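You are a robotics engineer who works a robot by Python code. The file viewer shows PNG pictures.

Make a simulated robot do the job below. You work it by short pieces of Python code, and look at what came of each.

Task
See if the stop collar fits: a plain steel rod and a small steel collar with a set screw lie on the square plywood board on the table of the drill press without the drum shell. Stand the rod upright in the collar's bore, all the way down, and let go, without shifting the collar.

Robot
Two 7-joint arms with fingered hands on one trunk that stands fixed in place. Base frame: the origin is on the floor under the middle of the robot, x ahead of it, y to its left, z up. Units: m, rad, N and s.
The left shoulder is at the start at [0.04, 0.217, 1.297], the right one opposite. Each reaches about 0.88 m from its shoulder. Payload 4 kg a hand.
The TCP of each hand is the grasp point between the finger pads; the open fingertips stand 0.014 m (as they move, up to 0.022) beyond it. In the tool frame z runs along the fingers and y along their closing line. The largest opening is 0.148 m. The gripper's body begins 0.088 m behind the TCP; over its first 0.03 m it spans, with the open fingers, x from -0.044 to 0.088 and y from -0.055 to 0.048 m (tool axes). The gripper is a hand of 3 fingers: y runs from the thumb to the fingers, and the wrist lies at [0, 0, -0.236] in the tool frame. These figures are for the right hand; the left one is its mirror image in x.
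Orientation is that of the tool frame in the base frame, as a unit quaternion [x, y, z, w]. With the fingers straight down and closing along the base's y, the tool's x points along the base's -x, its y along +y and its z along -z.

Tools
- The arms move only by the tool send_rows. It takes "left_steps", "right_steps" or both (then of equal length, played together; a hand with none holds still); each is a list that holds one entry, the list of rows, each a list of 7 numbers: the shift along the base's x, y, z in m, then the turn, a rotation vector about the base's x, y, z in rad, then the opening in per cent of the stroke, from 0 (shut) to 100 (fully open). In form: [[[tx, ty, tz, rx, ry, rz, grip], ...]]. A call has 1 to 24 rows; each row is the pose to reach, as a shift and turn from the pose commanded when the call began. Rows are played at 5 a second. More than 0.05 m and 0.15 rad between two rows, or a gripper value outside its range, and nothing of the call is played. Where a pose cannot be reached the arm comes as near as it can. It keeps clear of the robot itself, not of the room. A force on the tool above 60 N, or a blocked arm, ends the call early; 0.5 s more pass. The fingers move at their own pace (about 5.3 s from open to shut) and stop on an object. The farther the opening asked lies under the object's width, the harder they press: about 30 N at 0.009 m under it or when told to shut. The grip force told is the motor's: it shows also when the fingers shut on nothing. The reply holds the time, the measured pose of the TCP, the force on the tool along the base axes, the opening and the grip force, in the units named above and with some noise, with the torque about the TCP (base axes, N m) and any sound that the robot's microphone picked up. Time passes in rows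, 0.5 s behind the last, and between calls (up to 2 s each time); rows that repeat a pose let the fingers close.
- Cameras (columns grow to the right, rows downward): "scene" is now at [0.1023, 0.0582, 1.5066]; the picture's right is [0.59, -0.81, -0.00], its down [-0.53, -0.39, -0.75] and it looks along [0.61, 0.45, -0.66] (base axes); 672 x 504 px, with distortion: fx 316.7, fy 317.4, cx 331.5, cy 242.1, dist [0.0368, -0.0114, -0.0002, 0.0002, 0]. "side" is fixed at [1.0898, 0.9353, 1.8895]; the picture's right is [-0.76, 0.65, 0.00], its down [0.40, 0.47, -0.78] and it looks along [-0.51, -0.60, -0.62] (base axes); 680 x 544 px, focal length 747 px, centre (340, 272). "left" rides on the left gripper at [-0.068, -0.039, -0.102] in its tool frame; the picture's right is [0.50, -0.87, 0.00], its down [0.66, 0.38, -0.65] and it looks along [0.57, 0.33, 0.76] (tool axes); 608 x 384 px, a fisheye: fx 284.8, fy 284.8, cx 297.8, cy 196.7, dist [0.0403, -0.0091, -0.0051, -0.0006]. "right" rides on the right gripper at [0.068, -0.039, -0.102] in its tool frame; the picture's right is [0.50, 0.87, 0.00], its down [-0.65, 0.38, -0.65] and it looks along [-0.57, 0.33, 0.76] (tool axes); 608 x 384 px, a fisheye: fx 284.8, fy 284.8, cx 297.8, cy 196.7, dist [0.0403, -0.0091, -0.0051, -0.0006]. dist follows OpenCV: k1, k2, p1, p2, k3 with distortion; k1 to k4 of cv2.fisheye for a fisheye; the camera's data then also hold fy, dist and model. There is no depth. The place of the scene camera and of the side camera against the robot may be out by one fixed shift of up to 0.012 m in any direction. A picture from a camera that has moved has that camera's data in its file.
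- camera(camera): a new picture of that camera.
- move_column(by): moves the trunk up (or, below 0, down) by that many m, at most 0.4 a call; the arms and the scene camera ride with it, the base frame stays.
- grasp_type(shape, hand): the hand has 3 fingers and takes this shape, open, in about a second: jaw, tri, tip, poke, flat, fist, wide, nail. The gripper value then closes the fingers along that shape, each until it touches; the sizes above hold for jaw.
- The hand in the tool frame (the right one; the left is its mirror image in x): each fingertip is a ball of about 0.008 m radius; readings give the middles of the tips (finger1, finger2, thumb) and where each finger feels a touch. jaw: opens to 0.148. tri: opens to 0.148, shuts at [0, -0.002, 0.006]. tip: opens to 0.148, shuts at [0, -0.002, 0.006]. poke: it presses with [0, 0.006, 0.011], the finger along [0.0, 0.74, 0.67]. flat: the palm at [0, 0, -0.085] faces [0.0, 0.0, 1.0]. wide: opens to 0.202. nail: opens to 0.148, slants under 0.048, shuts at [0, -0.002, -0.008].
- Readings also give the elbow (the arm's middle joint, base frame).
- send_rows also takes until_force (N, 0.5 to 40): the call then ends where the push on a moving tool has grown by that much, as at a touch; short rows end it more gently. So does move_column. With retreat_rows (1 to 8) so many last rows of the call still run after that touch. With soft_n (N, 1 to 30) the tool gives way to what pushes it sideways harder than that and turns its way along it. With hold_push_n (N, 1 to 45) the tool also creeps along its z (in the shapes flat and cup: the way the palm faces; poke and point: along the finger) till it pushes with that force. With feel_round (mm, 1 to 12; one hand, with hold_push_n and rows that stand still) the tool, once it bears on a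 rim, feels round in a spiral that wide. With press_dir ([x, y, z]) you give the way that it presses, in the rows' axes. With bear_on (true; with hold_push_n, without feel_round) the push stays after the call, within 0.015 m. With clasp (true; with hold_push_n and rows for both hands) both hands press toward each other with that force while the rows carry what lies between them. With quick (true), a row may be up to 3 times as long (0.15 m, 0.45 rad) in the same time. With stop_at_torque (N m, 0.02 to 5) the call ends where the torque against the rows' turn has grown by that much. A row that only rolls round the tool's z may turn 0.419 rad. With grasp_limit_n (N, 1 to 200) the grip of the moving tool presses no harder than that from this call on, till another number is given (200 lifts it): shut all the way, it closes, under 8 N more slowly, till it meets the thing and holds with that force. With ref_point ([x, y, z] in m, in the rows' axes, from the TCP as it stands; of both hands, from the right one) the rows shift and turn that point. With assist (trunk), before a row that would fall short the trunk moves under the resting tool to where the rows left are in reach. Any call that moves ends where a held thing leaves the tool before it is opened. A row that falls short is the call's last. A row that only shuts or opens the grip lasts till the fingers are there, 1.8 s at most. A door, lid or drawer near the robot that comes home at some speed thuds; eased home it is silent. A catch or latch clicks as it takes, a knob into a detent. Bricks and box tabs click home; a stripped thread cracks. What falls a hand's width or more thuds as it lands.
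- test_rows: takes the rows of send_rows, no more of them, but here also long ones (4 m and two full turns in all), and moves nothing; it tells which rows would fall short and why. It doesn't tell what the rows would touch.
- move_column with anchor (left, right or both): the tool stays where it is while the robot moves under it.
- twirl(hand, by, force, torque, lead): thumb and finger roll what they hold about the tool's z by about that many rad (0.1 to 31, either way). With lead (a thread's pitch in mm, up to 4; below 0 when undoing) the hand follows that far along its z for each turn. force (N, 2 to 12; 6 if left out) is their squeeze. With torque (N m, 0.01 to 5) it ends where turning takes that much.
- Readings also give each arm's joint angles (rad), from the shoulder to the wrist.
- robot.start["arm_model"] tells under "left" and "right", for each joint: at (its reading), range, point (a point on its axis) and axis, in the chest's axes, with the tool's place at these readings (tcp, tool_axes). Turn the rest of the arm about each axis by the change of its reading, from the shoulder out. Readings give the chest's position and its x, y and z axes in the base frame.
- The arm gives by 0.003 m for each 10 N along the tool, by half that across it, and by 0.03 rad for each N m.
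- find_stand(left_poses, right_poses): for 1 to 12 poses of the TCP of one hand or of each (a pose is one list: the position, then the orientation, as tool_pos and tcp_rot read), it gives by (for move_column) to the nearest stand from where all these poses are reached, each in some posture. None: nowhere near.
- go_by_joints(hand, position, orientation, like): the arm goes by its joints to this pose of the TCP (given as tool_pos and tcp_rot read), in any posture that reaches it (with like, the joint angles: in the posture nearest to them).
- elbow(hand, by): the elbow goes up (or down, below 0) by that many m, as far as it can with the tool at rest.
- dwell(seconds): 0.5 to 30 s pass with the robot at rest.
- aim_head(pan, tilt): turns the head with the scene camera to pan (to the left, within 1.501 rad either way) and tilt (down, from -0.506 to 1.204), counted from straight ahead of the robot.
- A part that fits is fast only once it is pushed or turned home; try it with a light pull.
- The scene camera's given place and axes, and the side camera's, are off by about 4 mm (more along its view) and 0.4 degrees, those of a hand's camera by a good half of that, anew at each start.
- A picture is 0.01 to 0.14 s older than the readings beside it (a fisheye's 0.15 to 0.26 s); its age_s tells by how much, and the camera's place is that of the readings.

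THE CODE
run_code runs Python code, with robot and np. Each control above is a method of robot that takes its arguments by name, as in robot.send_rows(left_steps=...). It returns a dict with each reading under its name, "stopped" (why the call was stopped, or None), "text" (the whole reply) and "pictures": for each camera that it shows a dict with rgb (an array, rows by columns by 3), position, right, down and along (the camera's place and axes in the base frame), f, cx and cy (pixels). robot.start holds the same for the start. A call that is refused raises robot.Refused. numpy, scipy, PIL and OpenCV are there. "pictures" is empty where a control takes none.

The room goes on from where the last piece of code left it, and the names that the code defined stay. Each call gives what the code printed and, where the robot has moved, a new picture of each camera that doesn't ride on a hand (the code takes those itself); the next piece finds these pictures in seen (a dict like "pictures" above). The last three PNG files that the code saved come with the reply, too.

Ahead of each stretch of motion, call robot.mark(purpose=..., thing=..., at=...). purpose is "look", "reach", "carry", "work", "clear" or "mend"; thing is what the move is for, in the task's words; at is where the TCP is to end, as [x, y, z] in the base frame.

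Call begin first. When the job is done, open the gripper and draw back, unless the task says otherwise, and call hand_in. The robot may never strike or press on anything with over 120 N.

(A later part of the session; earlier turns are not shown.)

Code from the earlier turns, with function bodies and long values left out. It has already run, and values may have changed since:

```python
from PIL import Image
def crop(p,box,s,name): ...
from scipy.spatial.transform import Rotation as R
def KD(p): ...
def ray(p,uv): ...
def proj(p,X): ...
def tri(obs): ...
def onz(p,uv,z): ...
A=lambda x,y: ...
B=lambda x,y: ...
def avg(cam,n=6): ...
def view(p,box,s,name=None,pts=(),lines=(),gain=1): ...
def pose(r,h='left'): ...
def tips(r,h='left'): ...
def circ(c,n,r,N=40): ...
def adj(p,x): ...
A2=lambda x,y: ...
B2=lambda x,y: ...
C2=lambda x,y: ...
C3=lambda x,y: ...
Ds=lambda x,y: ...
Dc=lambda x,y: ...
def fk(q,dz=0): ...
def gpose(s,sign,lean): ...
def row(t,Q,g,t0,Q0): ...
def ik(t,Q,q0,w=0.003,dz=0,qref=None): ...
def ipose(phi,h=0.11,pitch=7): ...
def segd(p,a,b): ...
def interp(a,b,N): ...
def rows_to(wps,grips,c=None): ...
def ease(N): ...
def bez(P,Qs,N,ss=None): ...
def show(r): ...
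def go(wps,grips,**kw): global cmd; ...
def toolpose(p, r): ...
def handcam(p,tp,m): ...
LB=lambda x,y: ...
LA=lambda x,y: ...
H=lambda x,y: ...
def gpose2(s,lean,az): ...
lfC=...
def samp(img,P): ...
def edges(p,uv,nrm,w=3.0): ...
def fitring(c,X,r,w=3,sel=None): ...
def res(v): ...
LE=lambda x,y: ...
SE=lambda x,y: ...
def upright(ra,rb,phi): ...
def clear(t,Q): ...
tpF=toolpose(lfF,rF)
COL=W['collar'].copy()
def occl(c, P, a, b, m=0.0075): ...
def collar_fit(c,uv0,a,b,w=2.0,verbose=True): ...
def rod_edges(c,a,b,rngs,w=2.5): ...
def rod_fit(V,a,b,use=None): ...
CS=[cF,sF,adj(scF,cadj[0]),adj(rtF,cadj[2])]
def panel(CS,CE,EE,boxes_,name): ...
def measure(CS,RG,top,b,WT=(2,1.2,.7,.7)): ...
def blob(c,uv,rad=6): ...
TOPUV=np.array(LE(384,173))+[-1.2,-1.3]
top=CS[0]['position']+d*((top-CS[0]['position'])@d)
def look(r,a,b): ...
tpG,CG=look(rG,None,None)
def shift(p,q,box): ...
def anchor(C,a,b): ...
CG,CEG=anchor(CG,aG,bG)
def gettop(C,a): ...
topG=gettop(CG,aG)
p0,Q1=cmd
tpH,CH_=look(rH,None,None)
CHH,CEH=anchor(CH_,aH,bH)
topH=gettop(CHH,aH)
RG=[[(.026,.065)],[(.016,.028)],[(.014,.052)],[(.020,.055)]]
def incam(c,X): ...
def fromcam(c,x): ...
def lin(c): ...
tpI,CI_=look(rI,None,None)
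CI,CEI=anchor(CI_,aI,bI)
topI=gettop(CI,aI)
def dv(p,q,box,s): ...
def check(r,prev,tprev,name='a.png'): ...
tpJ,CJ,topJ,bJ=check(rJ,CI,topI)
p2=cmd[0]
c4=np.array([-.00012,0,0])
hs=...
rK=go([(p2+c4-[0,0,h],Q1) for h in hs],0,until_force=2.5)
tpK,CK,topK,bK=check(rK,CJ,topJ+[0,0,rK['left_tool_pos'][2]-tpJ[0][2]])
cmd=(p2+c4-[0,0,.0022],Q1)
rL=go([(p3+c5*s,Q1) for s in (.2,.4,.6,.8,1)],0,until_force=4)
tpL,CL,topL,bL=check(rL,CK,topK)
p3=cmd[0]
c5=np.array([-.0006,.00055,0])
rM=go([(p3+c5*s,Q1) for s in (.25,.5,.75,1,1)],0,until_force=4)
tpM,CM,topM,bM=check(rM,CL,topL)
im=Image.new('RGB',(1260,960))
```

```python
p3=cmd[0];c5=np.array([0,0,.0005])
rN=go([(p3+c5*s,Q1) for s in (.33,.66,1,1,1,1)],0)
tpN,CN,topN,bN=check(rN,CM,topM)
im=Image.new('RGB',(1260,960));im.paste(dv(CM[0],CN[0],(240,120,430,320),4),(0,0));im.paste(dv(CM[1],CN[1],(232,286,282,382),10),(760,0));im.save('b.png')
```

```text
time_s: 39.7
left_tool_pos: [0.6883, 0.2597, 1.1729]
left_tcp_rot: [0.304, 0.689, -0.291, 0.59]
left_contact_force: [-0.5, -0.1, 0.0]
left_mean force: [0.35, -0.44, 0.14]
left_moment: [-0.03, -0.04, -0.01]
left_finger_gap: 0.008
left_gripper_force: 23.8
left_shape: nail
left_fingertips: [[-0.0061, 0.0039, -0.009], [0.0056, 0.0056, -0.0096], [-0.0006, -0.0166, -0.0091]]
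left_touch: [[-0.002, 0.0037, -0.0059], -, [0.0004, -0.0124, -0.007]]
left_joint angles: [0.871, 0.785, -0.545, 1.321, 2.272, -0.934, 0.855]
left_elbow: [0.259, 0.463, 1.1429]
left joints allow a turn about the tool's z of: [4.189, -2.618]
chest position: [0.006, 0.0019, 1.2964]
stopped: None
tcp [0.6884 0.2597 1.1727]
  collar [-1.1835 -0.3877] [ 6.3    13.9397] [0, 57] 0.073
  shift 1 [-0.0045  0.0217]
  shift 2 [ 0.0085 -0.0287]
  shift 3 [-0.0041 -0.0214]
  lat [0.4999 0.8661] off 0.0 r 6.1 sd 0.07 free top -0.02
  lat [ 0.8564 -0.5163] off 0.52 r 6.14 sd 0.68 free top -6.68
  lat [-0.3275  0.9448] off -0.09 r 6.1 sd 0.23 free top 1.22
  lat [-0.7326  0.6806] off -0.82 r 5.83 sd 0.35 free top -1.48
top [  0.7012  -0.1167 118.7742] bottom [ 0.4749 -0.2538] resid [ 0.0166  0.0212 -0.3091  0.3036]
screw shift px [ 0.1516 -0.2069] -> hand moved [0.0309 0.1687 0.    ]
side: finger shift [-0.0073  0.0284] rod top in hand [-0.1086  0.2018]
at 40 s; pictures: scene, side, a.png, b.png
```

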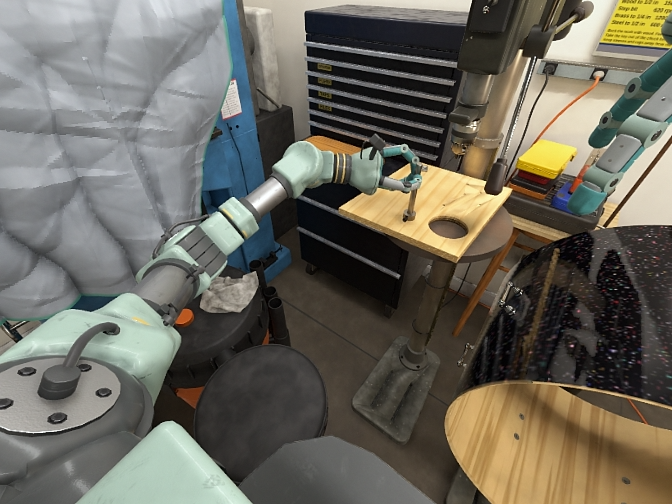

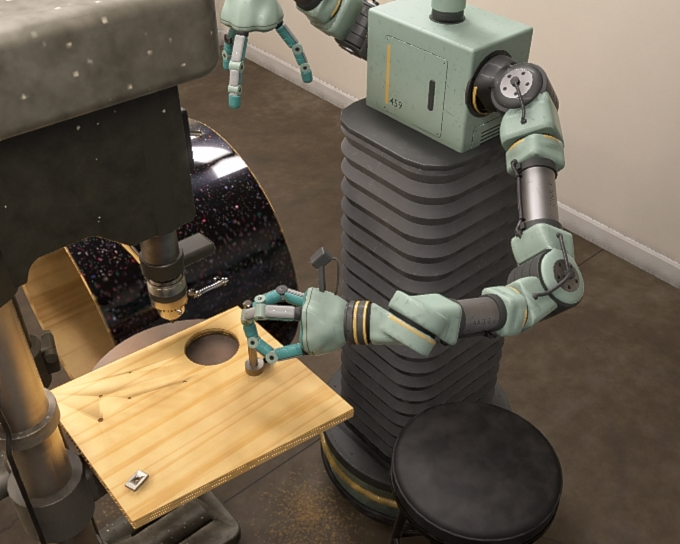

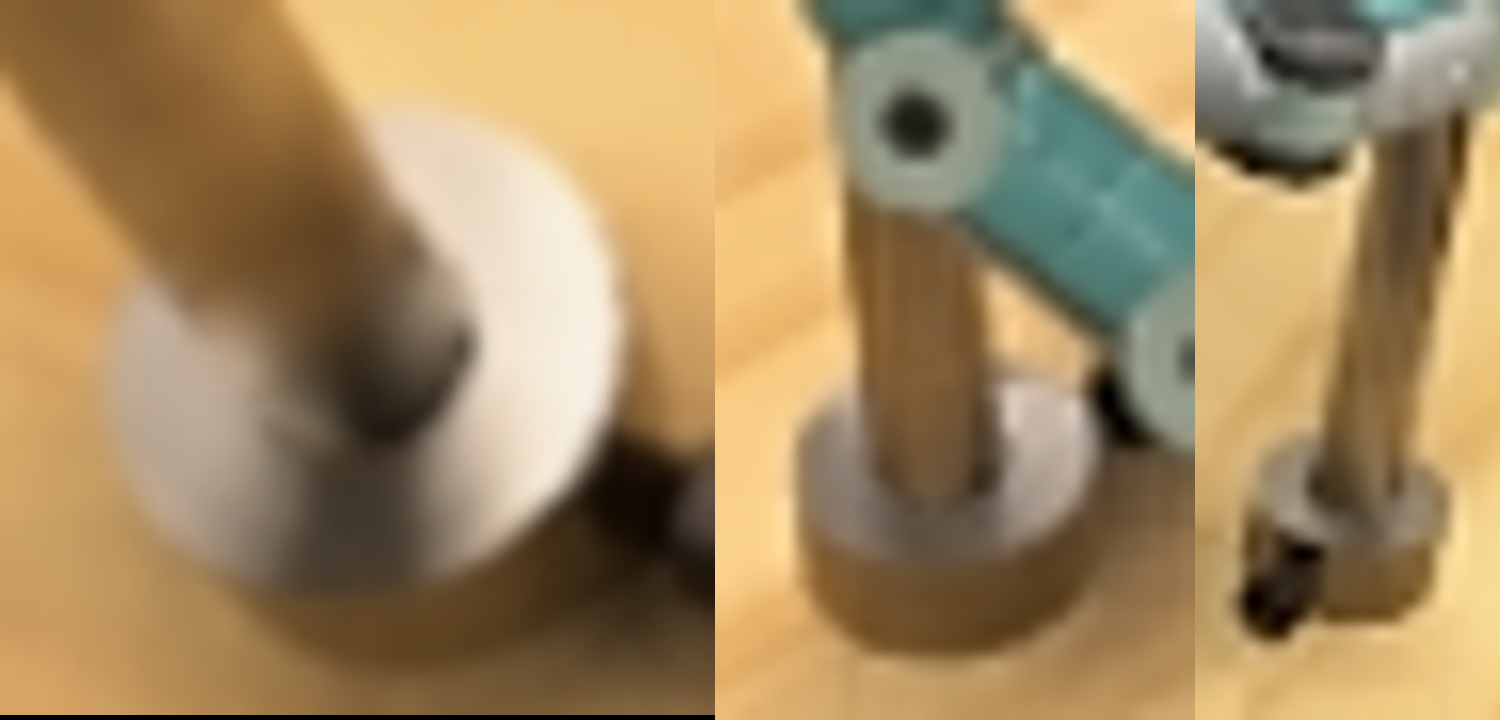

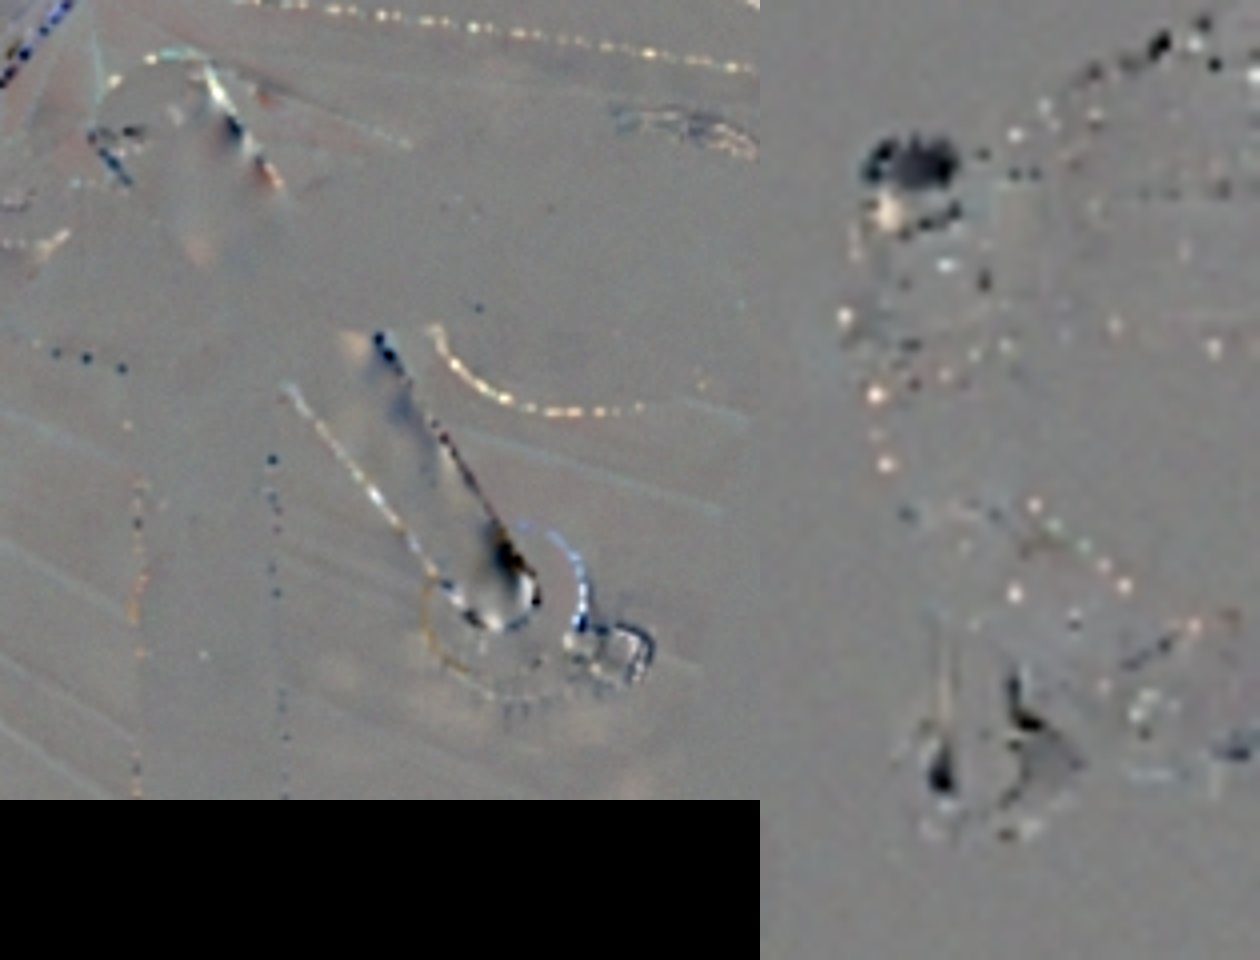

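```python
pN,QN=cmd
e1=np.array([.856,-.516,0]);axis=np.cross([0,0,1],-e1)
rel=np.r_[bN[:2],COL[2]]-tpN[0];print(rel)
piv=pN+rel+e1*.004
def tilt(al,dz,lat=0):
    d=R.from_rotvec(axis*np.radians(al));return (piv+d.apply(pN-piv)-[0,0,dz]-e1*lat,d*QN)
wps=[tilt(5*s,.0003*s,.0003*s) for s in ease(8)]+[tilt(5,.0003+.0005*k,.0003+.00005*k) for k in range(1,7)]
wps+=[wps[-1]]
robot.mark(purpose='work',thing='plain steel rod',at=(pN-[0,0,.014]).tolist())
rO=go(wps,0,until_force=4)
tpO,CO_=look(rO,None,None);print(tpO[0]-cmd[0],(tpO[1]*tpN[1].inv()).as_rotvec())
mv=lambda X,a,b:b[0]+(b[1]*a[1].inv()).apply(X-a[0])
aO,bO=mv(topN,tpN,tpO),mv(bN,tpN,tpO);print('end by kinematics',(bO-COL)*1e3)
CO,_=anchor(CO_,aO,bO)
im=Image.new('RGB',(1260,960));im.paste(view(CO[0],(240,120,430,320),4,pts=[aO,bO]),(0,0));im.paste(view(CO[1],(232,286,282,382),10,pts=[aO,COL]),(760,0));im.save('a.png')
```

```text
[-0.0072  0.0011 -0.09  ]
time_s: 42.6
left_tool_pos: [0.6808, 0.2635, 1.1749]
left_tcp_rot: [0.3, 0.661, -0.295, 0.622]
left_contact_force: [-0.1, -0.3, 0.9]
left_moment: [0.01, 0.01, -0.01]
left_finger_gap: 0.0077
left_gripper_force: 23.6
left_shape: nail
left_fingertips: [[-0.0061, 0.0039, -0.009], [0.0056, 0.0056, -0.0096], [-0.0006, -0.0166, -0.0091]]
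left_touch: [[-0.0029, 0.0036, -0.0058], -, [0.0002, -0.012, -0.0079]]
left_joint angles: [0.794, 0.766, -0.456, 1.335, 2.328, -0.922, 0.742]
left_elbow: [0.2553, 0.4593, 1.1265]
left joints allow a turn about the tool's z of: [4.014, -2.618]
chest position: [0.0059, 0.002, 1.2964]
stopped in row 12 (left hand): the force on the tool changed by as much as was asked; the commanded pose now lies on the row's line, as far along as the tool got
stopped: stopped in row 12 (left hand): the force on the tool changed by as much as was asked; the commanded pose now lies on the row's line, as far along as the tool got
[-0.0014 -0.0003  0.0058] [-0.0463 -0.0712  0.0013]
end by kinematics [-0.8224 -0.7764  0.4907]
  collar [-0.802  -1.1942] [ 6.3    13.9295] [0, 57] 0.077
  shift 1 [-0.0573  0.0068]
  shift 2 [ 0.0382 -0.02  ]
  shift 3 [-0.0643  0.0351]
at 43 s; pictures: scene, side, a.png
```

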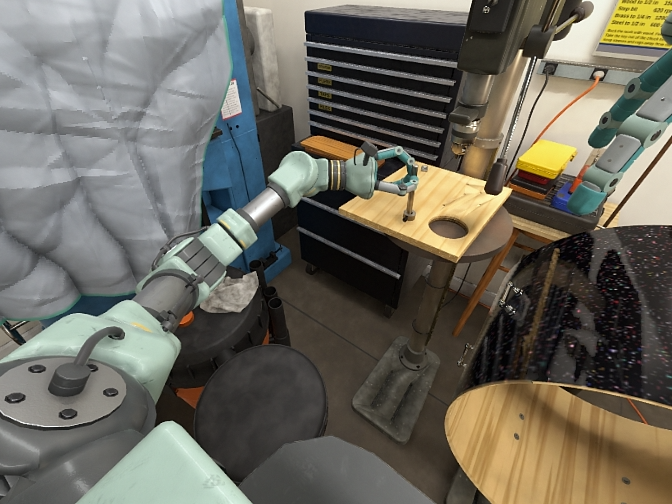

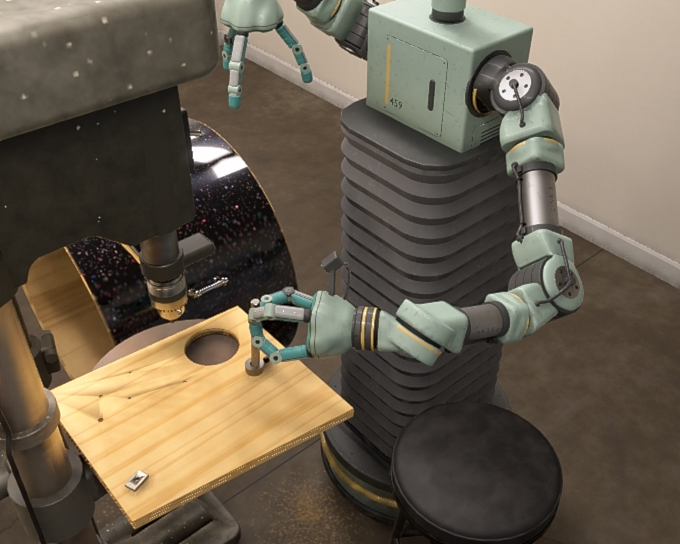

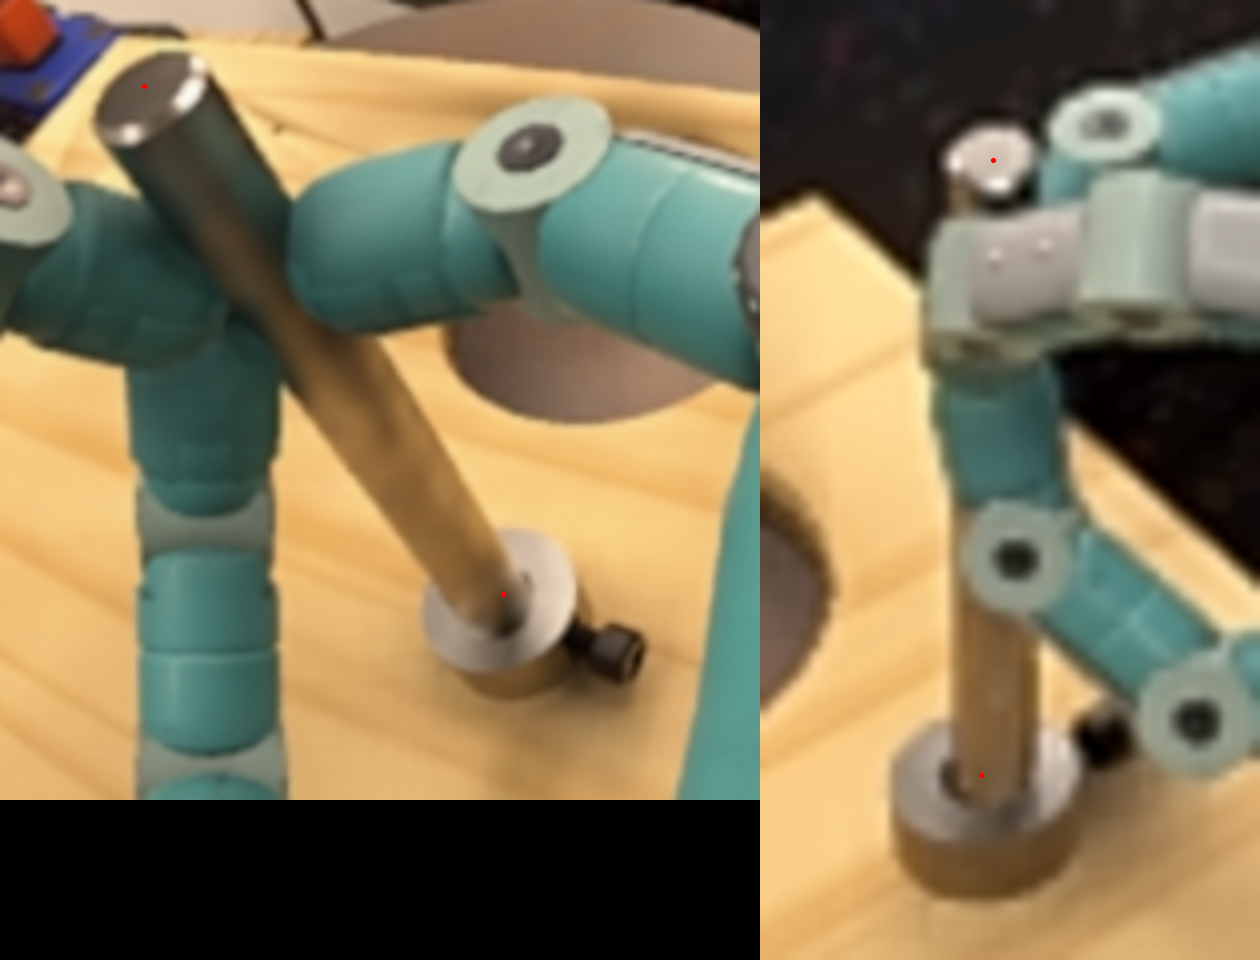

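```python
def gettop(C,a):
    uv=TOPUV+shift(CS[0],C[0],(258,128,300,162))
    uvs=blob(C[1],proj(C[1],a),5);uvs=blob(C[1],uvs,5);t,e=tri([(C[0],uv),(C[1],uvs)]);d=ray(C[0],uv);print('  topuv',uv-TOPUV,uvs,e);return C[0]['position']+d*((t-C[0]['position'])@d)
topO=gettop(CO,aO);bO[2]=topO[2]-.1195
bO,EEO=measure(CO,RG,topO,bO);bO,EEO=measure(CO,RG,topO,bO)
def hub(c,uv):
    for i in range(3):
        x0,y0=int(round(uv[0])),int(round(uv[1]));I=c['rgb'][y0-3:y0+4,x0-3:x0+4,1];yy,xx=np.mgrid[y0-3:y0+4,x0-3:x0+4]
        m=np.clip(np.percentile(I,70)*.9-I,0,None)*(np.hypot(xx-uv[0],yy-uv[1])<3.3);uv=np.array([(m*xx).sum(),(m*yy).sum()])/m.sum()
    return uv
for nm,C,tp,t in [('F',CS,tpF,top),('G',CG,tpG,topG),('H',CHH,tpH,topH),('I',CI,tpI,topI),('J',CJ,tpJ,topJ),('K',CK,tpK,topK),('L',CL,tpL,topL),('M',CM,tpM,topM),('N',CN,tpN,topN),('O',CO,tpO,topO)]:
    h=hub(C[1],(257.7,341.5) if nm=='O' else (252,342-(tp[0][2]-1.173)*500))
    print(nm,'tcp',tp[0],'hub',h.round(2),'top',((gettop(C,t)-COL)*1e3).round(2),'collar',shift(CS[1],C[1],(243,367,266,378)).round(2))
im=Image.new('RGB',(1500,720));im.paste(view(CO[0],(338,243,393,298),13),(0,0));im.paste(view(CO[1],(240,335,270,380),16),(715,0));im.paste(view(CO[2],(400,182,420,227),16),(1195,0));im.save('a.png')
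view(lfC,(250,120,400,290),7,'b.png')
```

```text
topuv [ 0.6198 -0.1908] [254.9263 301.518 ] [0.0003, 0.0003]
  lat [0.5002 0.8659] off 0.24 r 6.04 sd 0.05 free top 0.27
  lat [ 0.8565 -0.5162] off -2.14 r 6.37 sd 0.07 free top 0.87
  lat [-0.3274  0.9449] off 2.01 r 6.02 sd 0.34 free top 0.08
  lat [-0.7324  0.6809] off 1.7 r 5.81 sd 0.26 free top 0.94
top [ -9.2205   5.2649 119.6781] bottom [-1.6733  1.2578] resid [ 0.0122  0.0545 -0.2765  0.3786]
  lat [0.5002 0.8659] off 0.79 r 6.12 sd 0.07 free top -0.2
  lat [ 0.8565 -0.5162] off -2.07 r 6.34 sd 0.05 free top 0.85
  lat [-0.3274  0.9449] off 2.0 r 6.06 sd 0.35 free top 0.25
  lat [-0.7324  0.6809] off 1.75 r 5.83 sd 0.25 free top 0.8
top [ -9.2205   5.2649 119.6781] bottom [-1.2992  1.6527] resid [-0.0071  0.104  -0.0132  0.3237]
  topuv [-0. -0.] [246.5499 295.5627] [0.0003, 0.0003]
F tcp [0.6892 0.2601 1.1852] hub [251.52 335.47] top [  0.22   0.16 132.38] collar [0. 0.]
  topuv [-0.0134 -0.0548] [247.0039 300.2452] [0.0006, 0.0006]
G tcp [0.6882 0.2592 1.177 ] hub [251.83 340.05] top [  0.15   0.49 123.51] collar [-0.43 -0.57]
  topuv [-0.1566  0.0514] [246.8575 302.6482] [0.0004, 0.0004]
H tcp [0.688  0.2591 1.1731] hub [251.99 342.24] top [  0.4   -0.44 119.  ] collar [ 0.05 -0.44]
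  topuv [ 0.0115 -0.2114] [246.8502 302.5148] [0.0004, 0.0004]
I tcp [0.6879 0.2592 1.1736] hub [252.16 342.16] top [  0.44  -0.26 119.28] collar [ 0.32 -0.29]
  topuv [ 0.0205 -0.218 ] [246.6146 301.9482] [0.0001, 0.0001]
J tcp [0.6897 0.2588 1.1751] hub [251.41 341.59] top [  0.87  -0.53 121.11] collar [ 0.09 -0.34]
  topuv [-0.0204 -0.1318] [246.0925 302.5112] [0.0004, 0.0004]
K tcp [0.6893 0.2588 1.1732] hub [251.03 342.24] top [  1.2   -1.05 119.36] collar [ 0.1  -0.42]
  topuv [0.0155 0.0088] [246.9257 302.8275] [0.0001, 0.0001]
L tcp [0.6886 0.2594 1.1727] hub [251.73 342.39] top [  0.58  -0.41 119.34] collar [ 0.08 -0.44]
  topuv [0.1593 0.439 ] [246.981 302.959] [0.0004, 0.0004]
M tcp [0.6885 0.2596 1.1727] hub [252.04 342.27] top [  0.42  -0.15 118.64] collar [ 0.1  -0.41]
  topuv [0.0861 0.5987] [246.9303 303.1616] [0.0003, 0.0003]
N tcp [0.6884 0.2597 1.1727] hub [252.04 342.28] top [  0.67   0.02 118.6 ] collar [ 0.13 -0.41]
  topuv [ 0.6198 -0.1908] [254.9263 301.518 ] [0.0003, 0.0003]
O tcp [0.6806 0.2634 1.1747] hub [257.15 341.49] top [ -9.22   5.26 119.68] collar [-0.22 -0.46]
at 43 s; pictures: a.png, b.png
```

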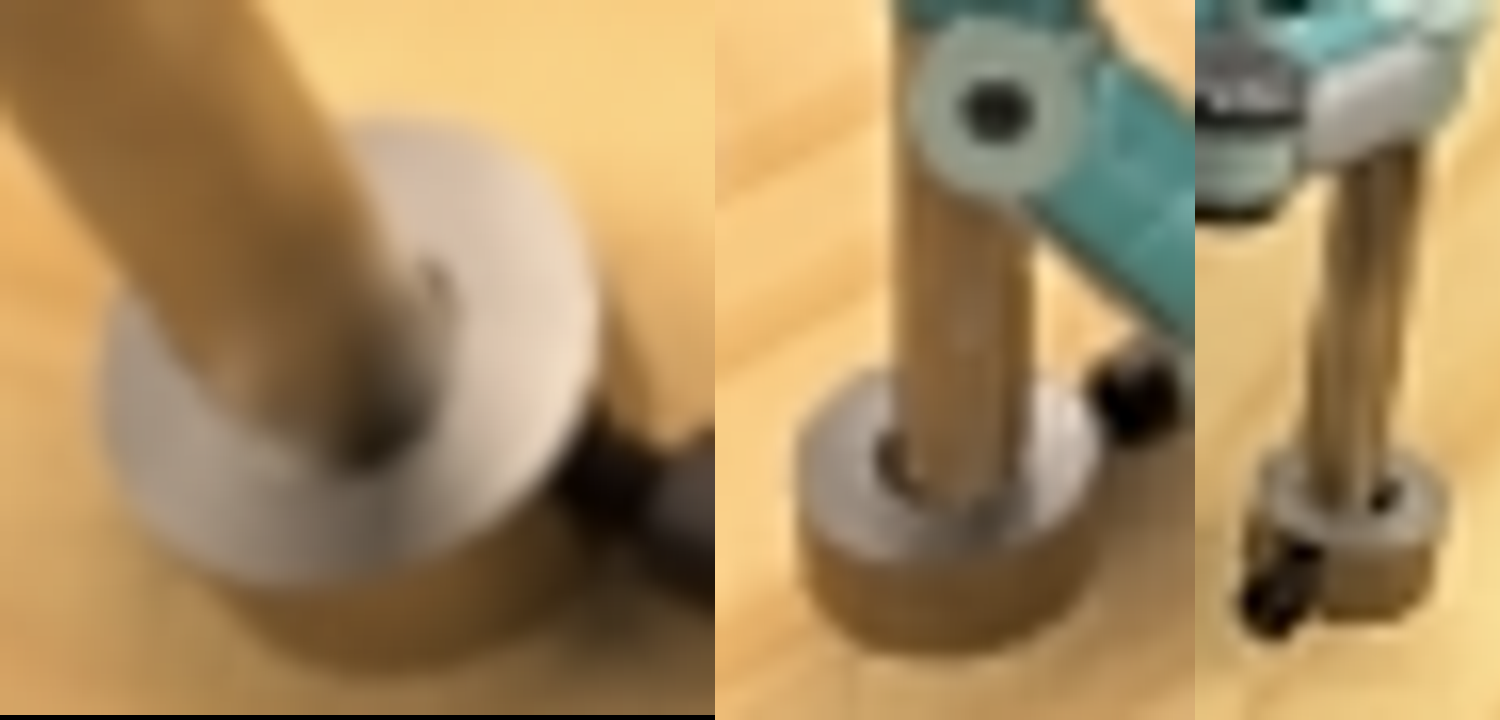

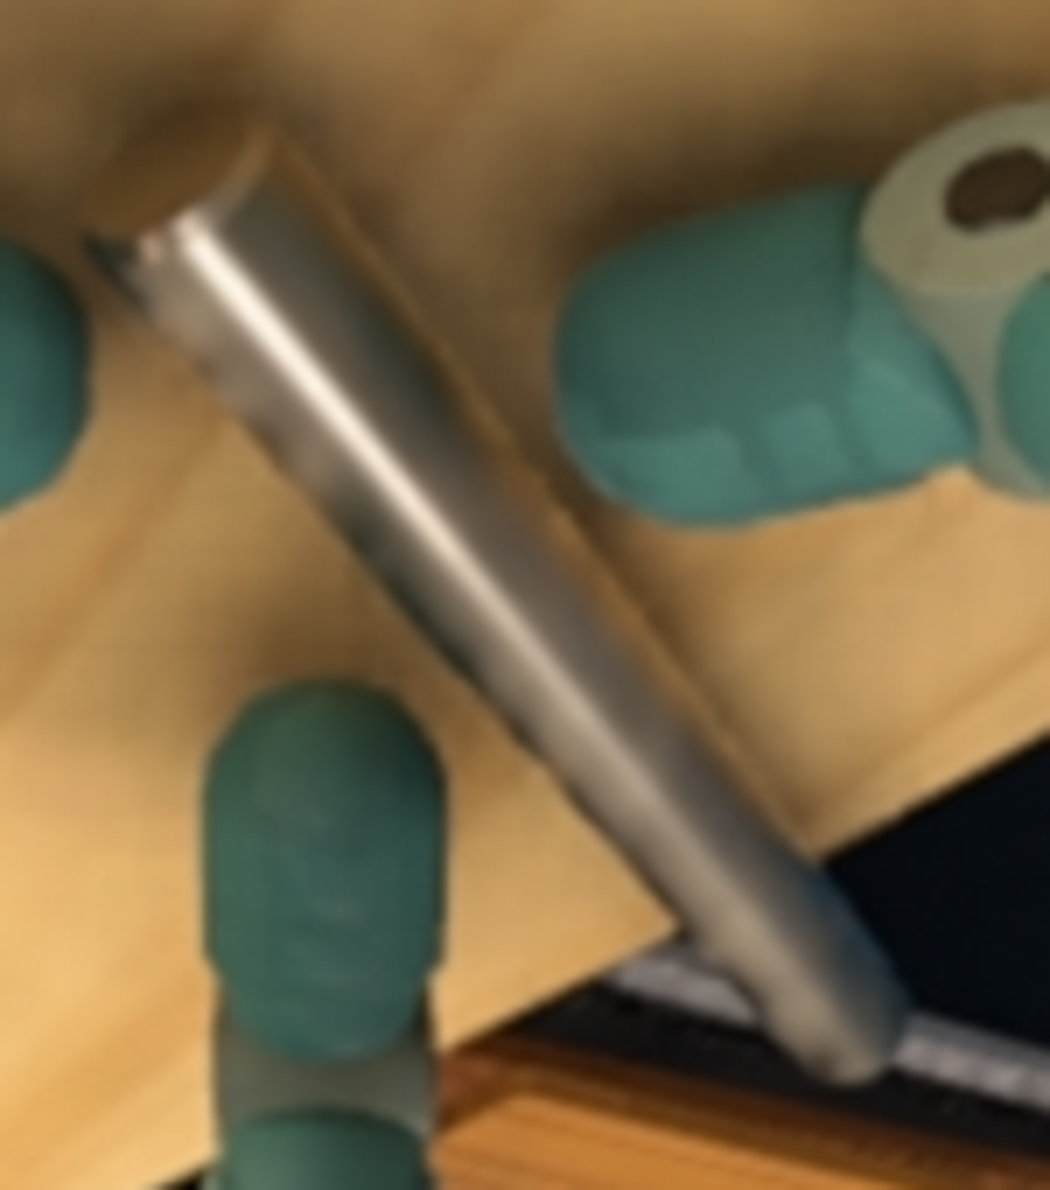

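```python
free_end=fromcam(CO[0],incam(CJ[0],bJ));print('free end',(free_end-COL)*1e3)
est=0.6*free_end+0.4*bO
c6=np.r_[(COL+e1*.0004-est)[:2],0];print(c6*1e3)
cmd=(tpO[0]-[0,0,.0003],cmd[1]);pO,QO=cmd
robot.mark(purpose='mend',thing='plain steel rod',at=(pN-[0,0,.014]).tolist())
rP=go([(pO+c6*a+[0,0,h],QO) for a,h in [(0,.0006),(.3,.0011),(.7,.0012),(1,.0012),(1,.001),(1,.0009),(1,.0009),(1,.0009)]],0)
def check(r,prev,tpp,tprev,bprev,name='a.png'):
    tp,C_=look(r,None,None);print('tcp',tp[0],'minus cmd',(tp[0]-cmd[0])*1e3)
    a,b=mv(tprev,tpp,tp),mv(bprev,tpp,tp)
    C,CE=anchor(C_,a,b);t=gettop(C,a);b[2]=t[2]-.1193
    d=max(0,COL[2]-b[2]);rg=[[(l+d,max(h,l+d+.005)) for l,h in x] for x in RG]
    import io,contextlib
    with contextlib.redirect_stdout(io.StringIO()): b,EE=measure(C,rg,t,b)
    b,EE=measure(C,rg,t,b);print('lat0',round((b-COL)@[.5,.866,0]*1e3,2),'lat1',round((b-COL)@e1*1e3,2))
    im=Image.new('RGB',(1500,720));im.paste(view(C[0],(338,243,393,298),13),(0,0));im.paste(view(C[1],(240,335,270,380),16),(715,0));im.paste(view(C[2],(400,182,420,227),16),(1195,0));im.save(name)
    return tp,C,t,b
tpP,CP,topP,bP=check(rP,CO,tpO,topO,bO)
```

```text
free end [-1.432   0.6717  0.2774]
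[ 1.7213 -1.2705  0.    ]
time_s: 44.3
left_tool_pos: [0.6828, 0.2615, 1.174]
left_tcp_rot: [0.3, 0.66, -0.296, 0.622]
left_contact_force: [-1.2, 0.5, -0.5]
left_mean force: [-0.29, -0.25, -0.09]
left_moment: [0.02, 0.02, 0.03]
left_finger_gap: 0.0077
left_gripper_force: 23.3
left_shape: nail
left_fingertips: [[-0.0061, 0.0039, -0.009], [0.0056, 0.0056, -0.0096], [-0.0006, -0.0166, -0.0091]]
left_touch: [[-0.0019, 0.0041, -0.0062], -, [-0.0003, -0.0126, -0.0068]]
left_joint angles: [0.801, 0.761, -0.459, 1.326, 2.325, -0.923, 0.742]
left_elbow: [0.2516, 0.4589, 1.1235]
left joints allow a turn about the tool's z of: [4.014, -2.618]
chest position: [0.0059, 0.002, 1.2964]
stopped: None
tcp [0.6827 0.2617 1.1739] minus cmd [ 0.3422 -0.4905 -1.4199]
  collar [-1.3561 -1.8348] [ 6.3    13.9093] [0, 57] 0.151
  shift 1 [-0.0354  0.0305]
  shift 2 [ 0.0475 -0.0273]
  shift 3 [-0.0477  0.0008]
  topuv [-0.117  -0.7116] [252.7481 301.8962] [0.0005, 0.0005]
  lat [0.503  0.8643] off 0.72 r 6.13 sd 0.08 free top -0.3
  lat [ 0.8565 -0.5162] off -1.76 r 5.98 sd 0.53 free top -6.84
  lat [-0.3274  0.9449] off 1.68 r 5.95 sd 0.35 free top -0.5
  lat [-0.7325  0.6808] off 1.42 r 5.83 sd 0.24 free top -0.68
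top [ -6.4962   4.2265 119.1857] bottom [-1.0498  1.437 ] resid [-0.0097  0.1145  0.0177  0.3312]
lat0 0.72 lat1 -1.64
at 44 s; pictures: scene, side, a.png
```

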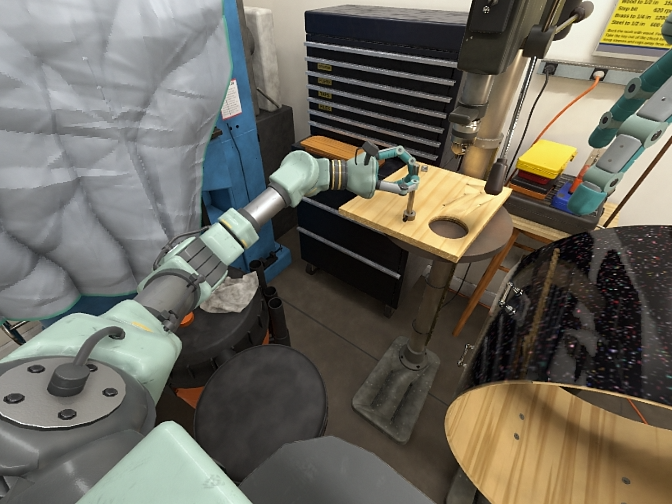

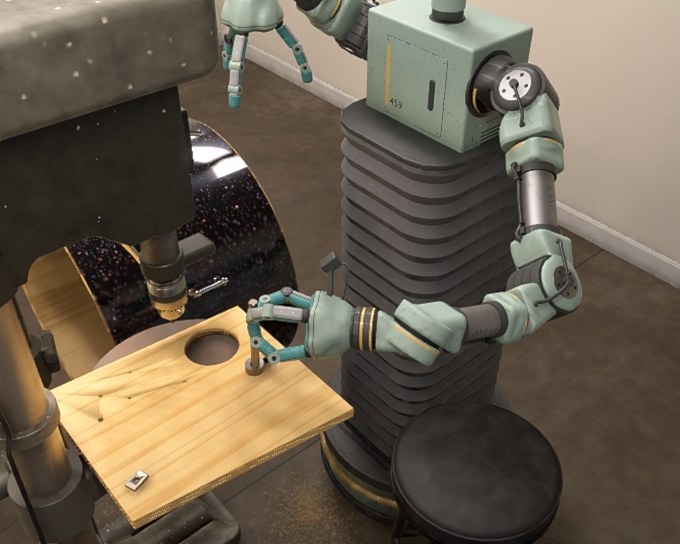

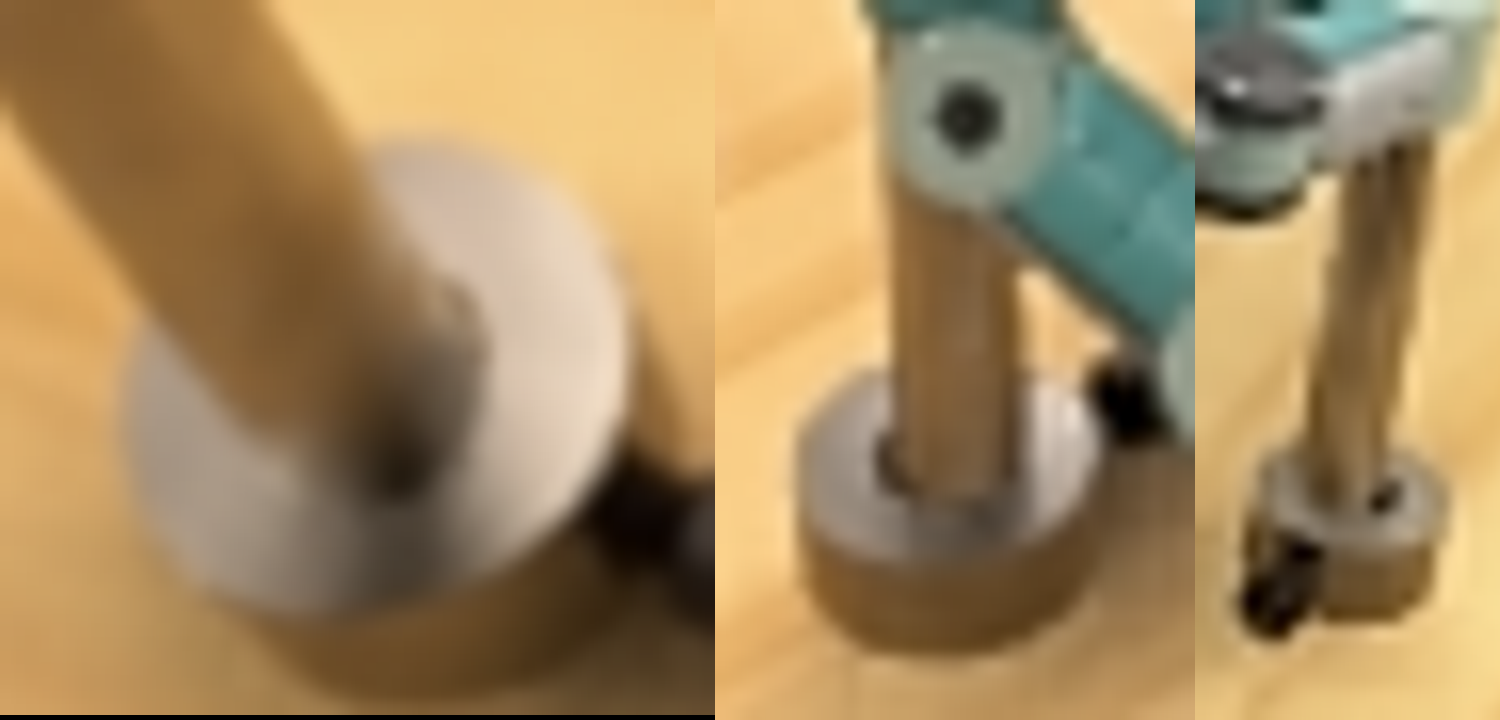

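```python
free_end=fromcam(CP[0],incam(CJ[0],bJ));print('free end',(free_end-COL)*1e3)
pP=cmd[0]
rQ=go([(pP+[0,0,h],QO) for h in (.0008,.0016,.0022,.0022,.0022,.0022,.0022)],0)
tpQ,CQ,topQ,bQ=check(rQ,CP,tpP,topP,free_end)
```

```text
free end [ 1.1864 -0.5116 -0.5406]
time_s: 45.8
left_tool_pos: [0.6828, 0.2638, 1.176]
left_tcp_rot: [0.3, 0.66, -0.295, 0.622]
left_contact_force: [0.3, -0.1, -1.5]
left_mean force: [0.37, 0.06, -1.07]
left_moment: [0.0, -0.01, -0.03]
left_finger_gap: 0.0077
left_gripper_force: 24.4
left_shape: nail
left_fingertips: [[-0.0061, 0.0039, -0.009], [0.0056, 0.0056, -0.0096], [-0.0006, -0.0166, -0.0091]]
left_touch: [[-0.0014, 0.003, -0.0054], -, [-0.0004, -0.0121, -0.0071]]
left_joint angles: [0.803, 0.763, -0.459, 1.33, 2.325, -0.922, 0.745]
left_elbow: [0.2533, 0.4559, 1.1244]
left joints allow a turn about the tool's z of: [4.014, -2.618]
chest position: [0.0061, 0.0021, 1.2964]
stopped: None
tcp [0.6829 0.2635 1.1758] minus cmd [ 0.5729  1.355  -1.6435]
  collar [-1.2308  0.03  ] [ 6.3674 13.9028] [20, 57] 0.139
  shift 1 [-0.0329 -0.0011]
  shift 2 [0.0522 0.0059]
  shift 3 [-0.0257  0.0053]
  topuv [ 0.3879 -0.1364] [253.7449 300.8511] [0.0003, 0.0003]
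  lat [0.5038 0.8638] off 1.02 r 6.11 sd 0.07 free top -0.34
  lat [ 0.8564 -0.5162] off -0.48 r 6.4 sd 0.52 free top -3.9
  lat [-0.3274  0.9449] off 0.91 r 6.0 sd 0.33 free top -0.88
  lat [-0.7325  0.6807] off -0.09 r 5.9 sd 0.32 free top -1.95
top [ -7.6166   4.8609 121.5432] bottom [0.2686 1.0155] resid [-0.0113  0.1831 -0.0425  0.5845]
lat0 1.01 lat1 -0.29
at 46 s; pictures: scene, side, a.png
```

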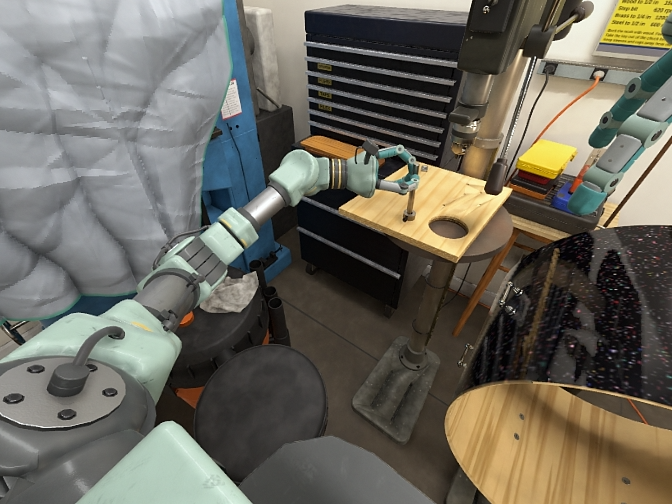

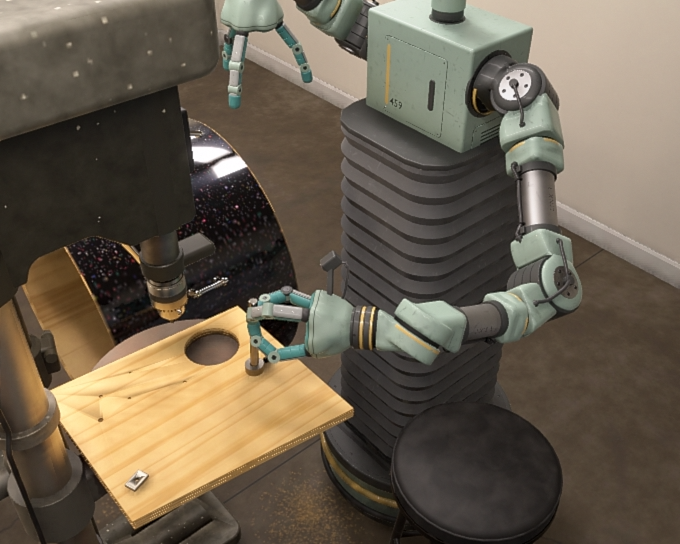

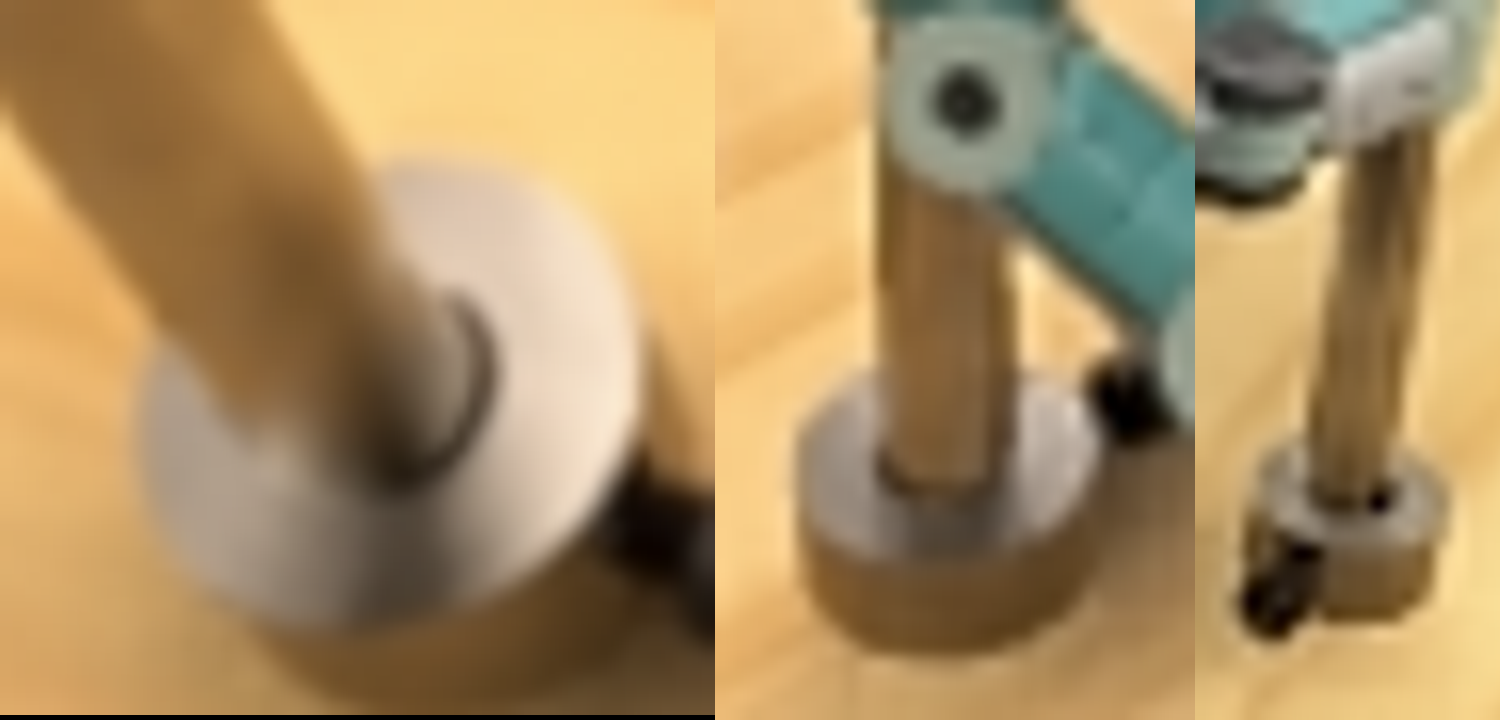

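```python
pQ=cmd[0];e0=np.array([.5,.866,0])
rR=go([(pQ-[0,0,h]-e0*h*.25,QO) for h in (.0003,.0006,.0009,.0009,.0009,.0009)],0)
tpR,CR,topR,bR=check(rR,CQ,tpQ,topQ,bQ)
```

```text
time_s: 47.1
left_tool_pos: [0.6823, 0.2635, 1.174]
left_tcp_rot: [0.302, 0.659, -0.297, 0.621]
left_contact_force: [-0.3, -0.2, -1.8]
left_mean force: [-0.19, 0.23, -1.36]
left_moment: [-0.02, -0.03, 0.01]
left_finger_gap: 0.0077
left_gripper_force: 24.5
left_shape: nail
left_fingertips: [[-0.0061, 0.0039, -0.009], [0.0056, 0.0056, -0.0096], [-0.0006, -0.0166, -0.0091]]
left_touch: [[-0.0017, 0.0038, -0.0054], -, [0.0002, -0.0122, -0.0063]]
left_joint angles: [0.801, 0.761, -0.459, 1.328, 2.327, -0.923, 0.742]
left_elbow: [0.2533, 0.4559, 1.1244]
left joints allow a turn about the tool's z of: [4.014, -2.618]
chest position: [0.0061, 0.0021, 1.2964]
stopped: None
tcp [0.6825 0.2635 1.1742] minus cmd [ 0.2818  1.526  -2.4097]
  collar [-2.0548  0.0963] [ 6.3    13.8277] [0, 57] 0.144
  shift 1 [-0.0446 -0.0006]
  shift 2 [ 0.0521 -0.0036]
  shift 3 [-0.0145  0.0144]
  topuv [ 0.3889 -0.1919] [253.6146 301.6357] [0.0003, 0.0003]
  lat [0.5044 0.8635] off 1.26 r 6.08 sd 0.07 free top -0.35
  lat [ 0.8565 -0.5162] off -0.47 r 6.4 sd 0.06 free top 1.28
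  lat [-0.3274  0.9449] off 1.21 r 6.07 sd 0.37 free top -0.72
  lat [-0.7326  0.6807] off 0.09 r 5.91 sd 0.34 free top -2.05
top [ -7.3944   4.8453 119.9917] bottom [0.3543 1.2515] resid [-0.001   0.1278 -0.1464  0.4987]
lat0 1.26 lat1 -0.34
at 47 s; pictures: scene, side, a.png
```

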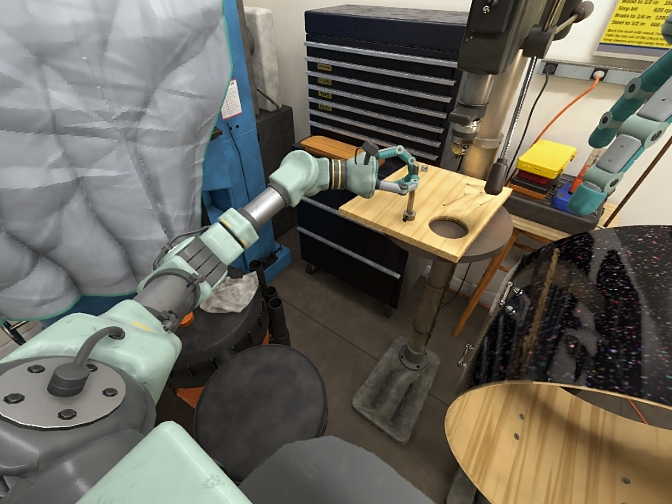

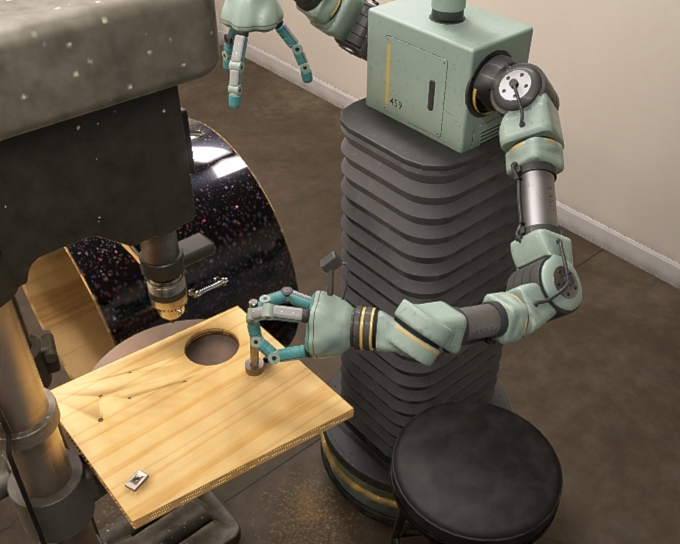

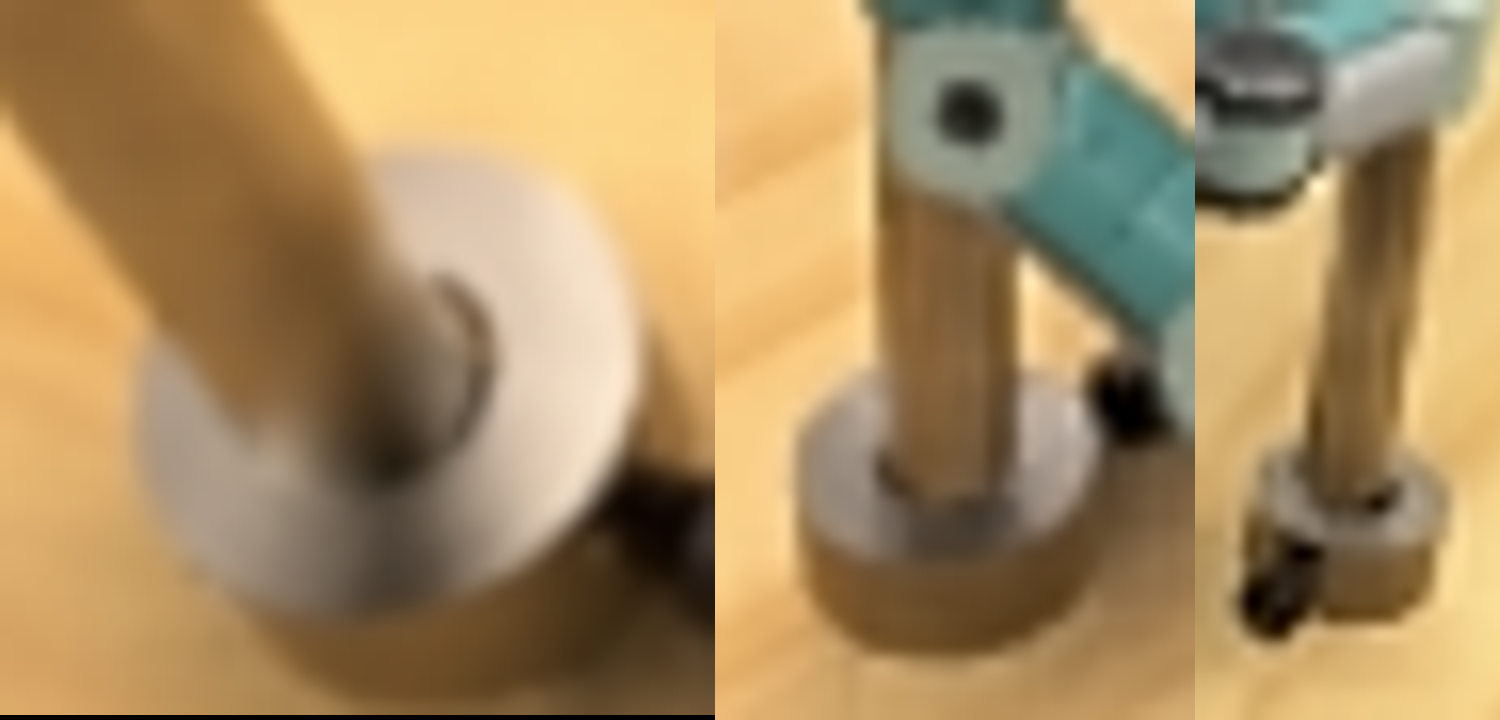

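```python
pR=cmd[0];c7=-e0*.0012+e1*.0007+[0,0,.0002]
rS=go([(pR+c7*s,QO) for s in (.33,.66,1,1,1,1)],0)
tpS,CS_,topS,bS=check(rS,CR,tpR,topR,bR)
```

```text
time_s: 48.4
left_tool_pos: [0.6833, 0.2594, 1.1748]
left_tcp_rot: [0.301, 0.66, -0.296, 0.621]
left_contact_force: [-0.1, 0.0, -1.3]
left_mean force: [0.26, 0.12, -0.87]
left_moment: [0.01, 0.01, 0.01]
left_finger_gap: 0.0077
left_gripper_force: 23.8
left_shape: nail
left_fingertips: [[-0.0061, 0.0039, -0.009], [0.0056, 0.0056, -0.0096], [-0.0006, -0.0166, -0.0091]]
left_touch: [[-0.002, 0.0034, -0.0065], -, [0.0001, -0.0126, -0.0072]]
left_joint angles: [0.801, 0.761, -0.463, 1.337, 2.318, -0.915, 0.747]
left_elbow: [0.2533, 0.4559, 1.1244]
left joints allow a turn about the tool's z of: [4.014, -2.618]
chest position: [0.0061, 0.0021, 1.2964]
stopped: None
tcp [0.6833 0.2595 1.1749] minus cmd [ 1.0678 -1.0464 -1.875 ]
  collar [-0.8993 -1.2056] [ 6.3853 13.831 ] [31, 57] 0.09
  shift 1 [-0.0092  0.0226]
  shift 2 [ 0.043  -0.0035]
  shift 3 [-0.0237 -0.0049]
  topuv [ 0.4001 -0.3471] [252.0407 300.1854] [0.0005, 0.0005]
  lat [0.4846 0.8747] off -1.36 r 6.12 sd 0.07 free top -0.28
  lat [ 0.8564 -0.5163] off 0.71 r 6.37 sd 0.12 free top 2.2
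  lat [-0.3274  0.9449] off -1.03 r 6.1 sd 0.23 free top 0.65
  lat [-0.7326  0.6807] off -1.26 r 5.77 sd 0.25 free top -1.0
top [ -7.0776   1.7867 120.3712] bottom [-0.0702 -1.4963] resid [ 0.0214  0.003  -0.3644  0.2886]
lat0 -1.33 lat1 0.71
at 48 s; pictures: scene, side, a.png
```

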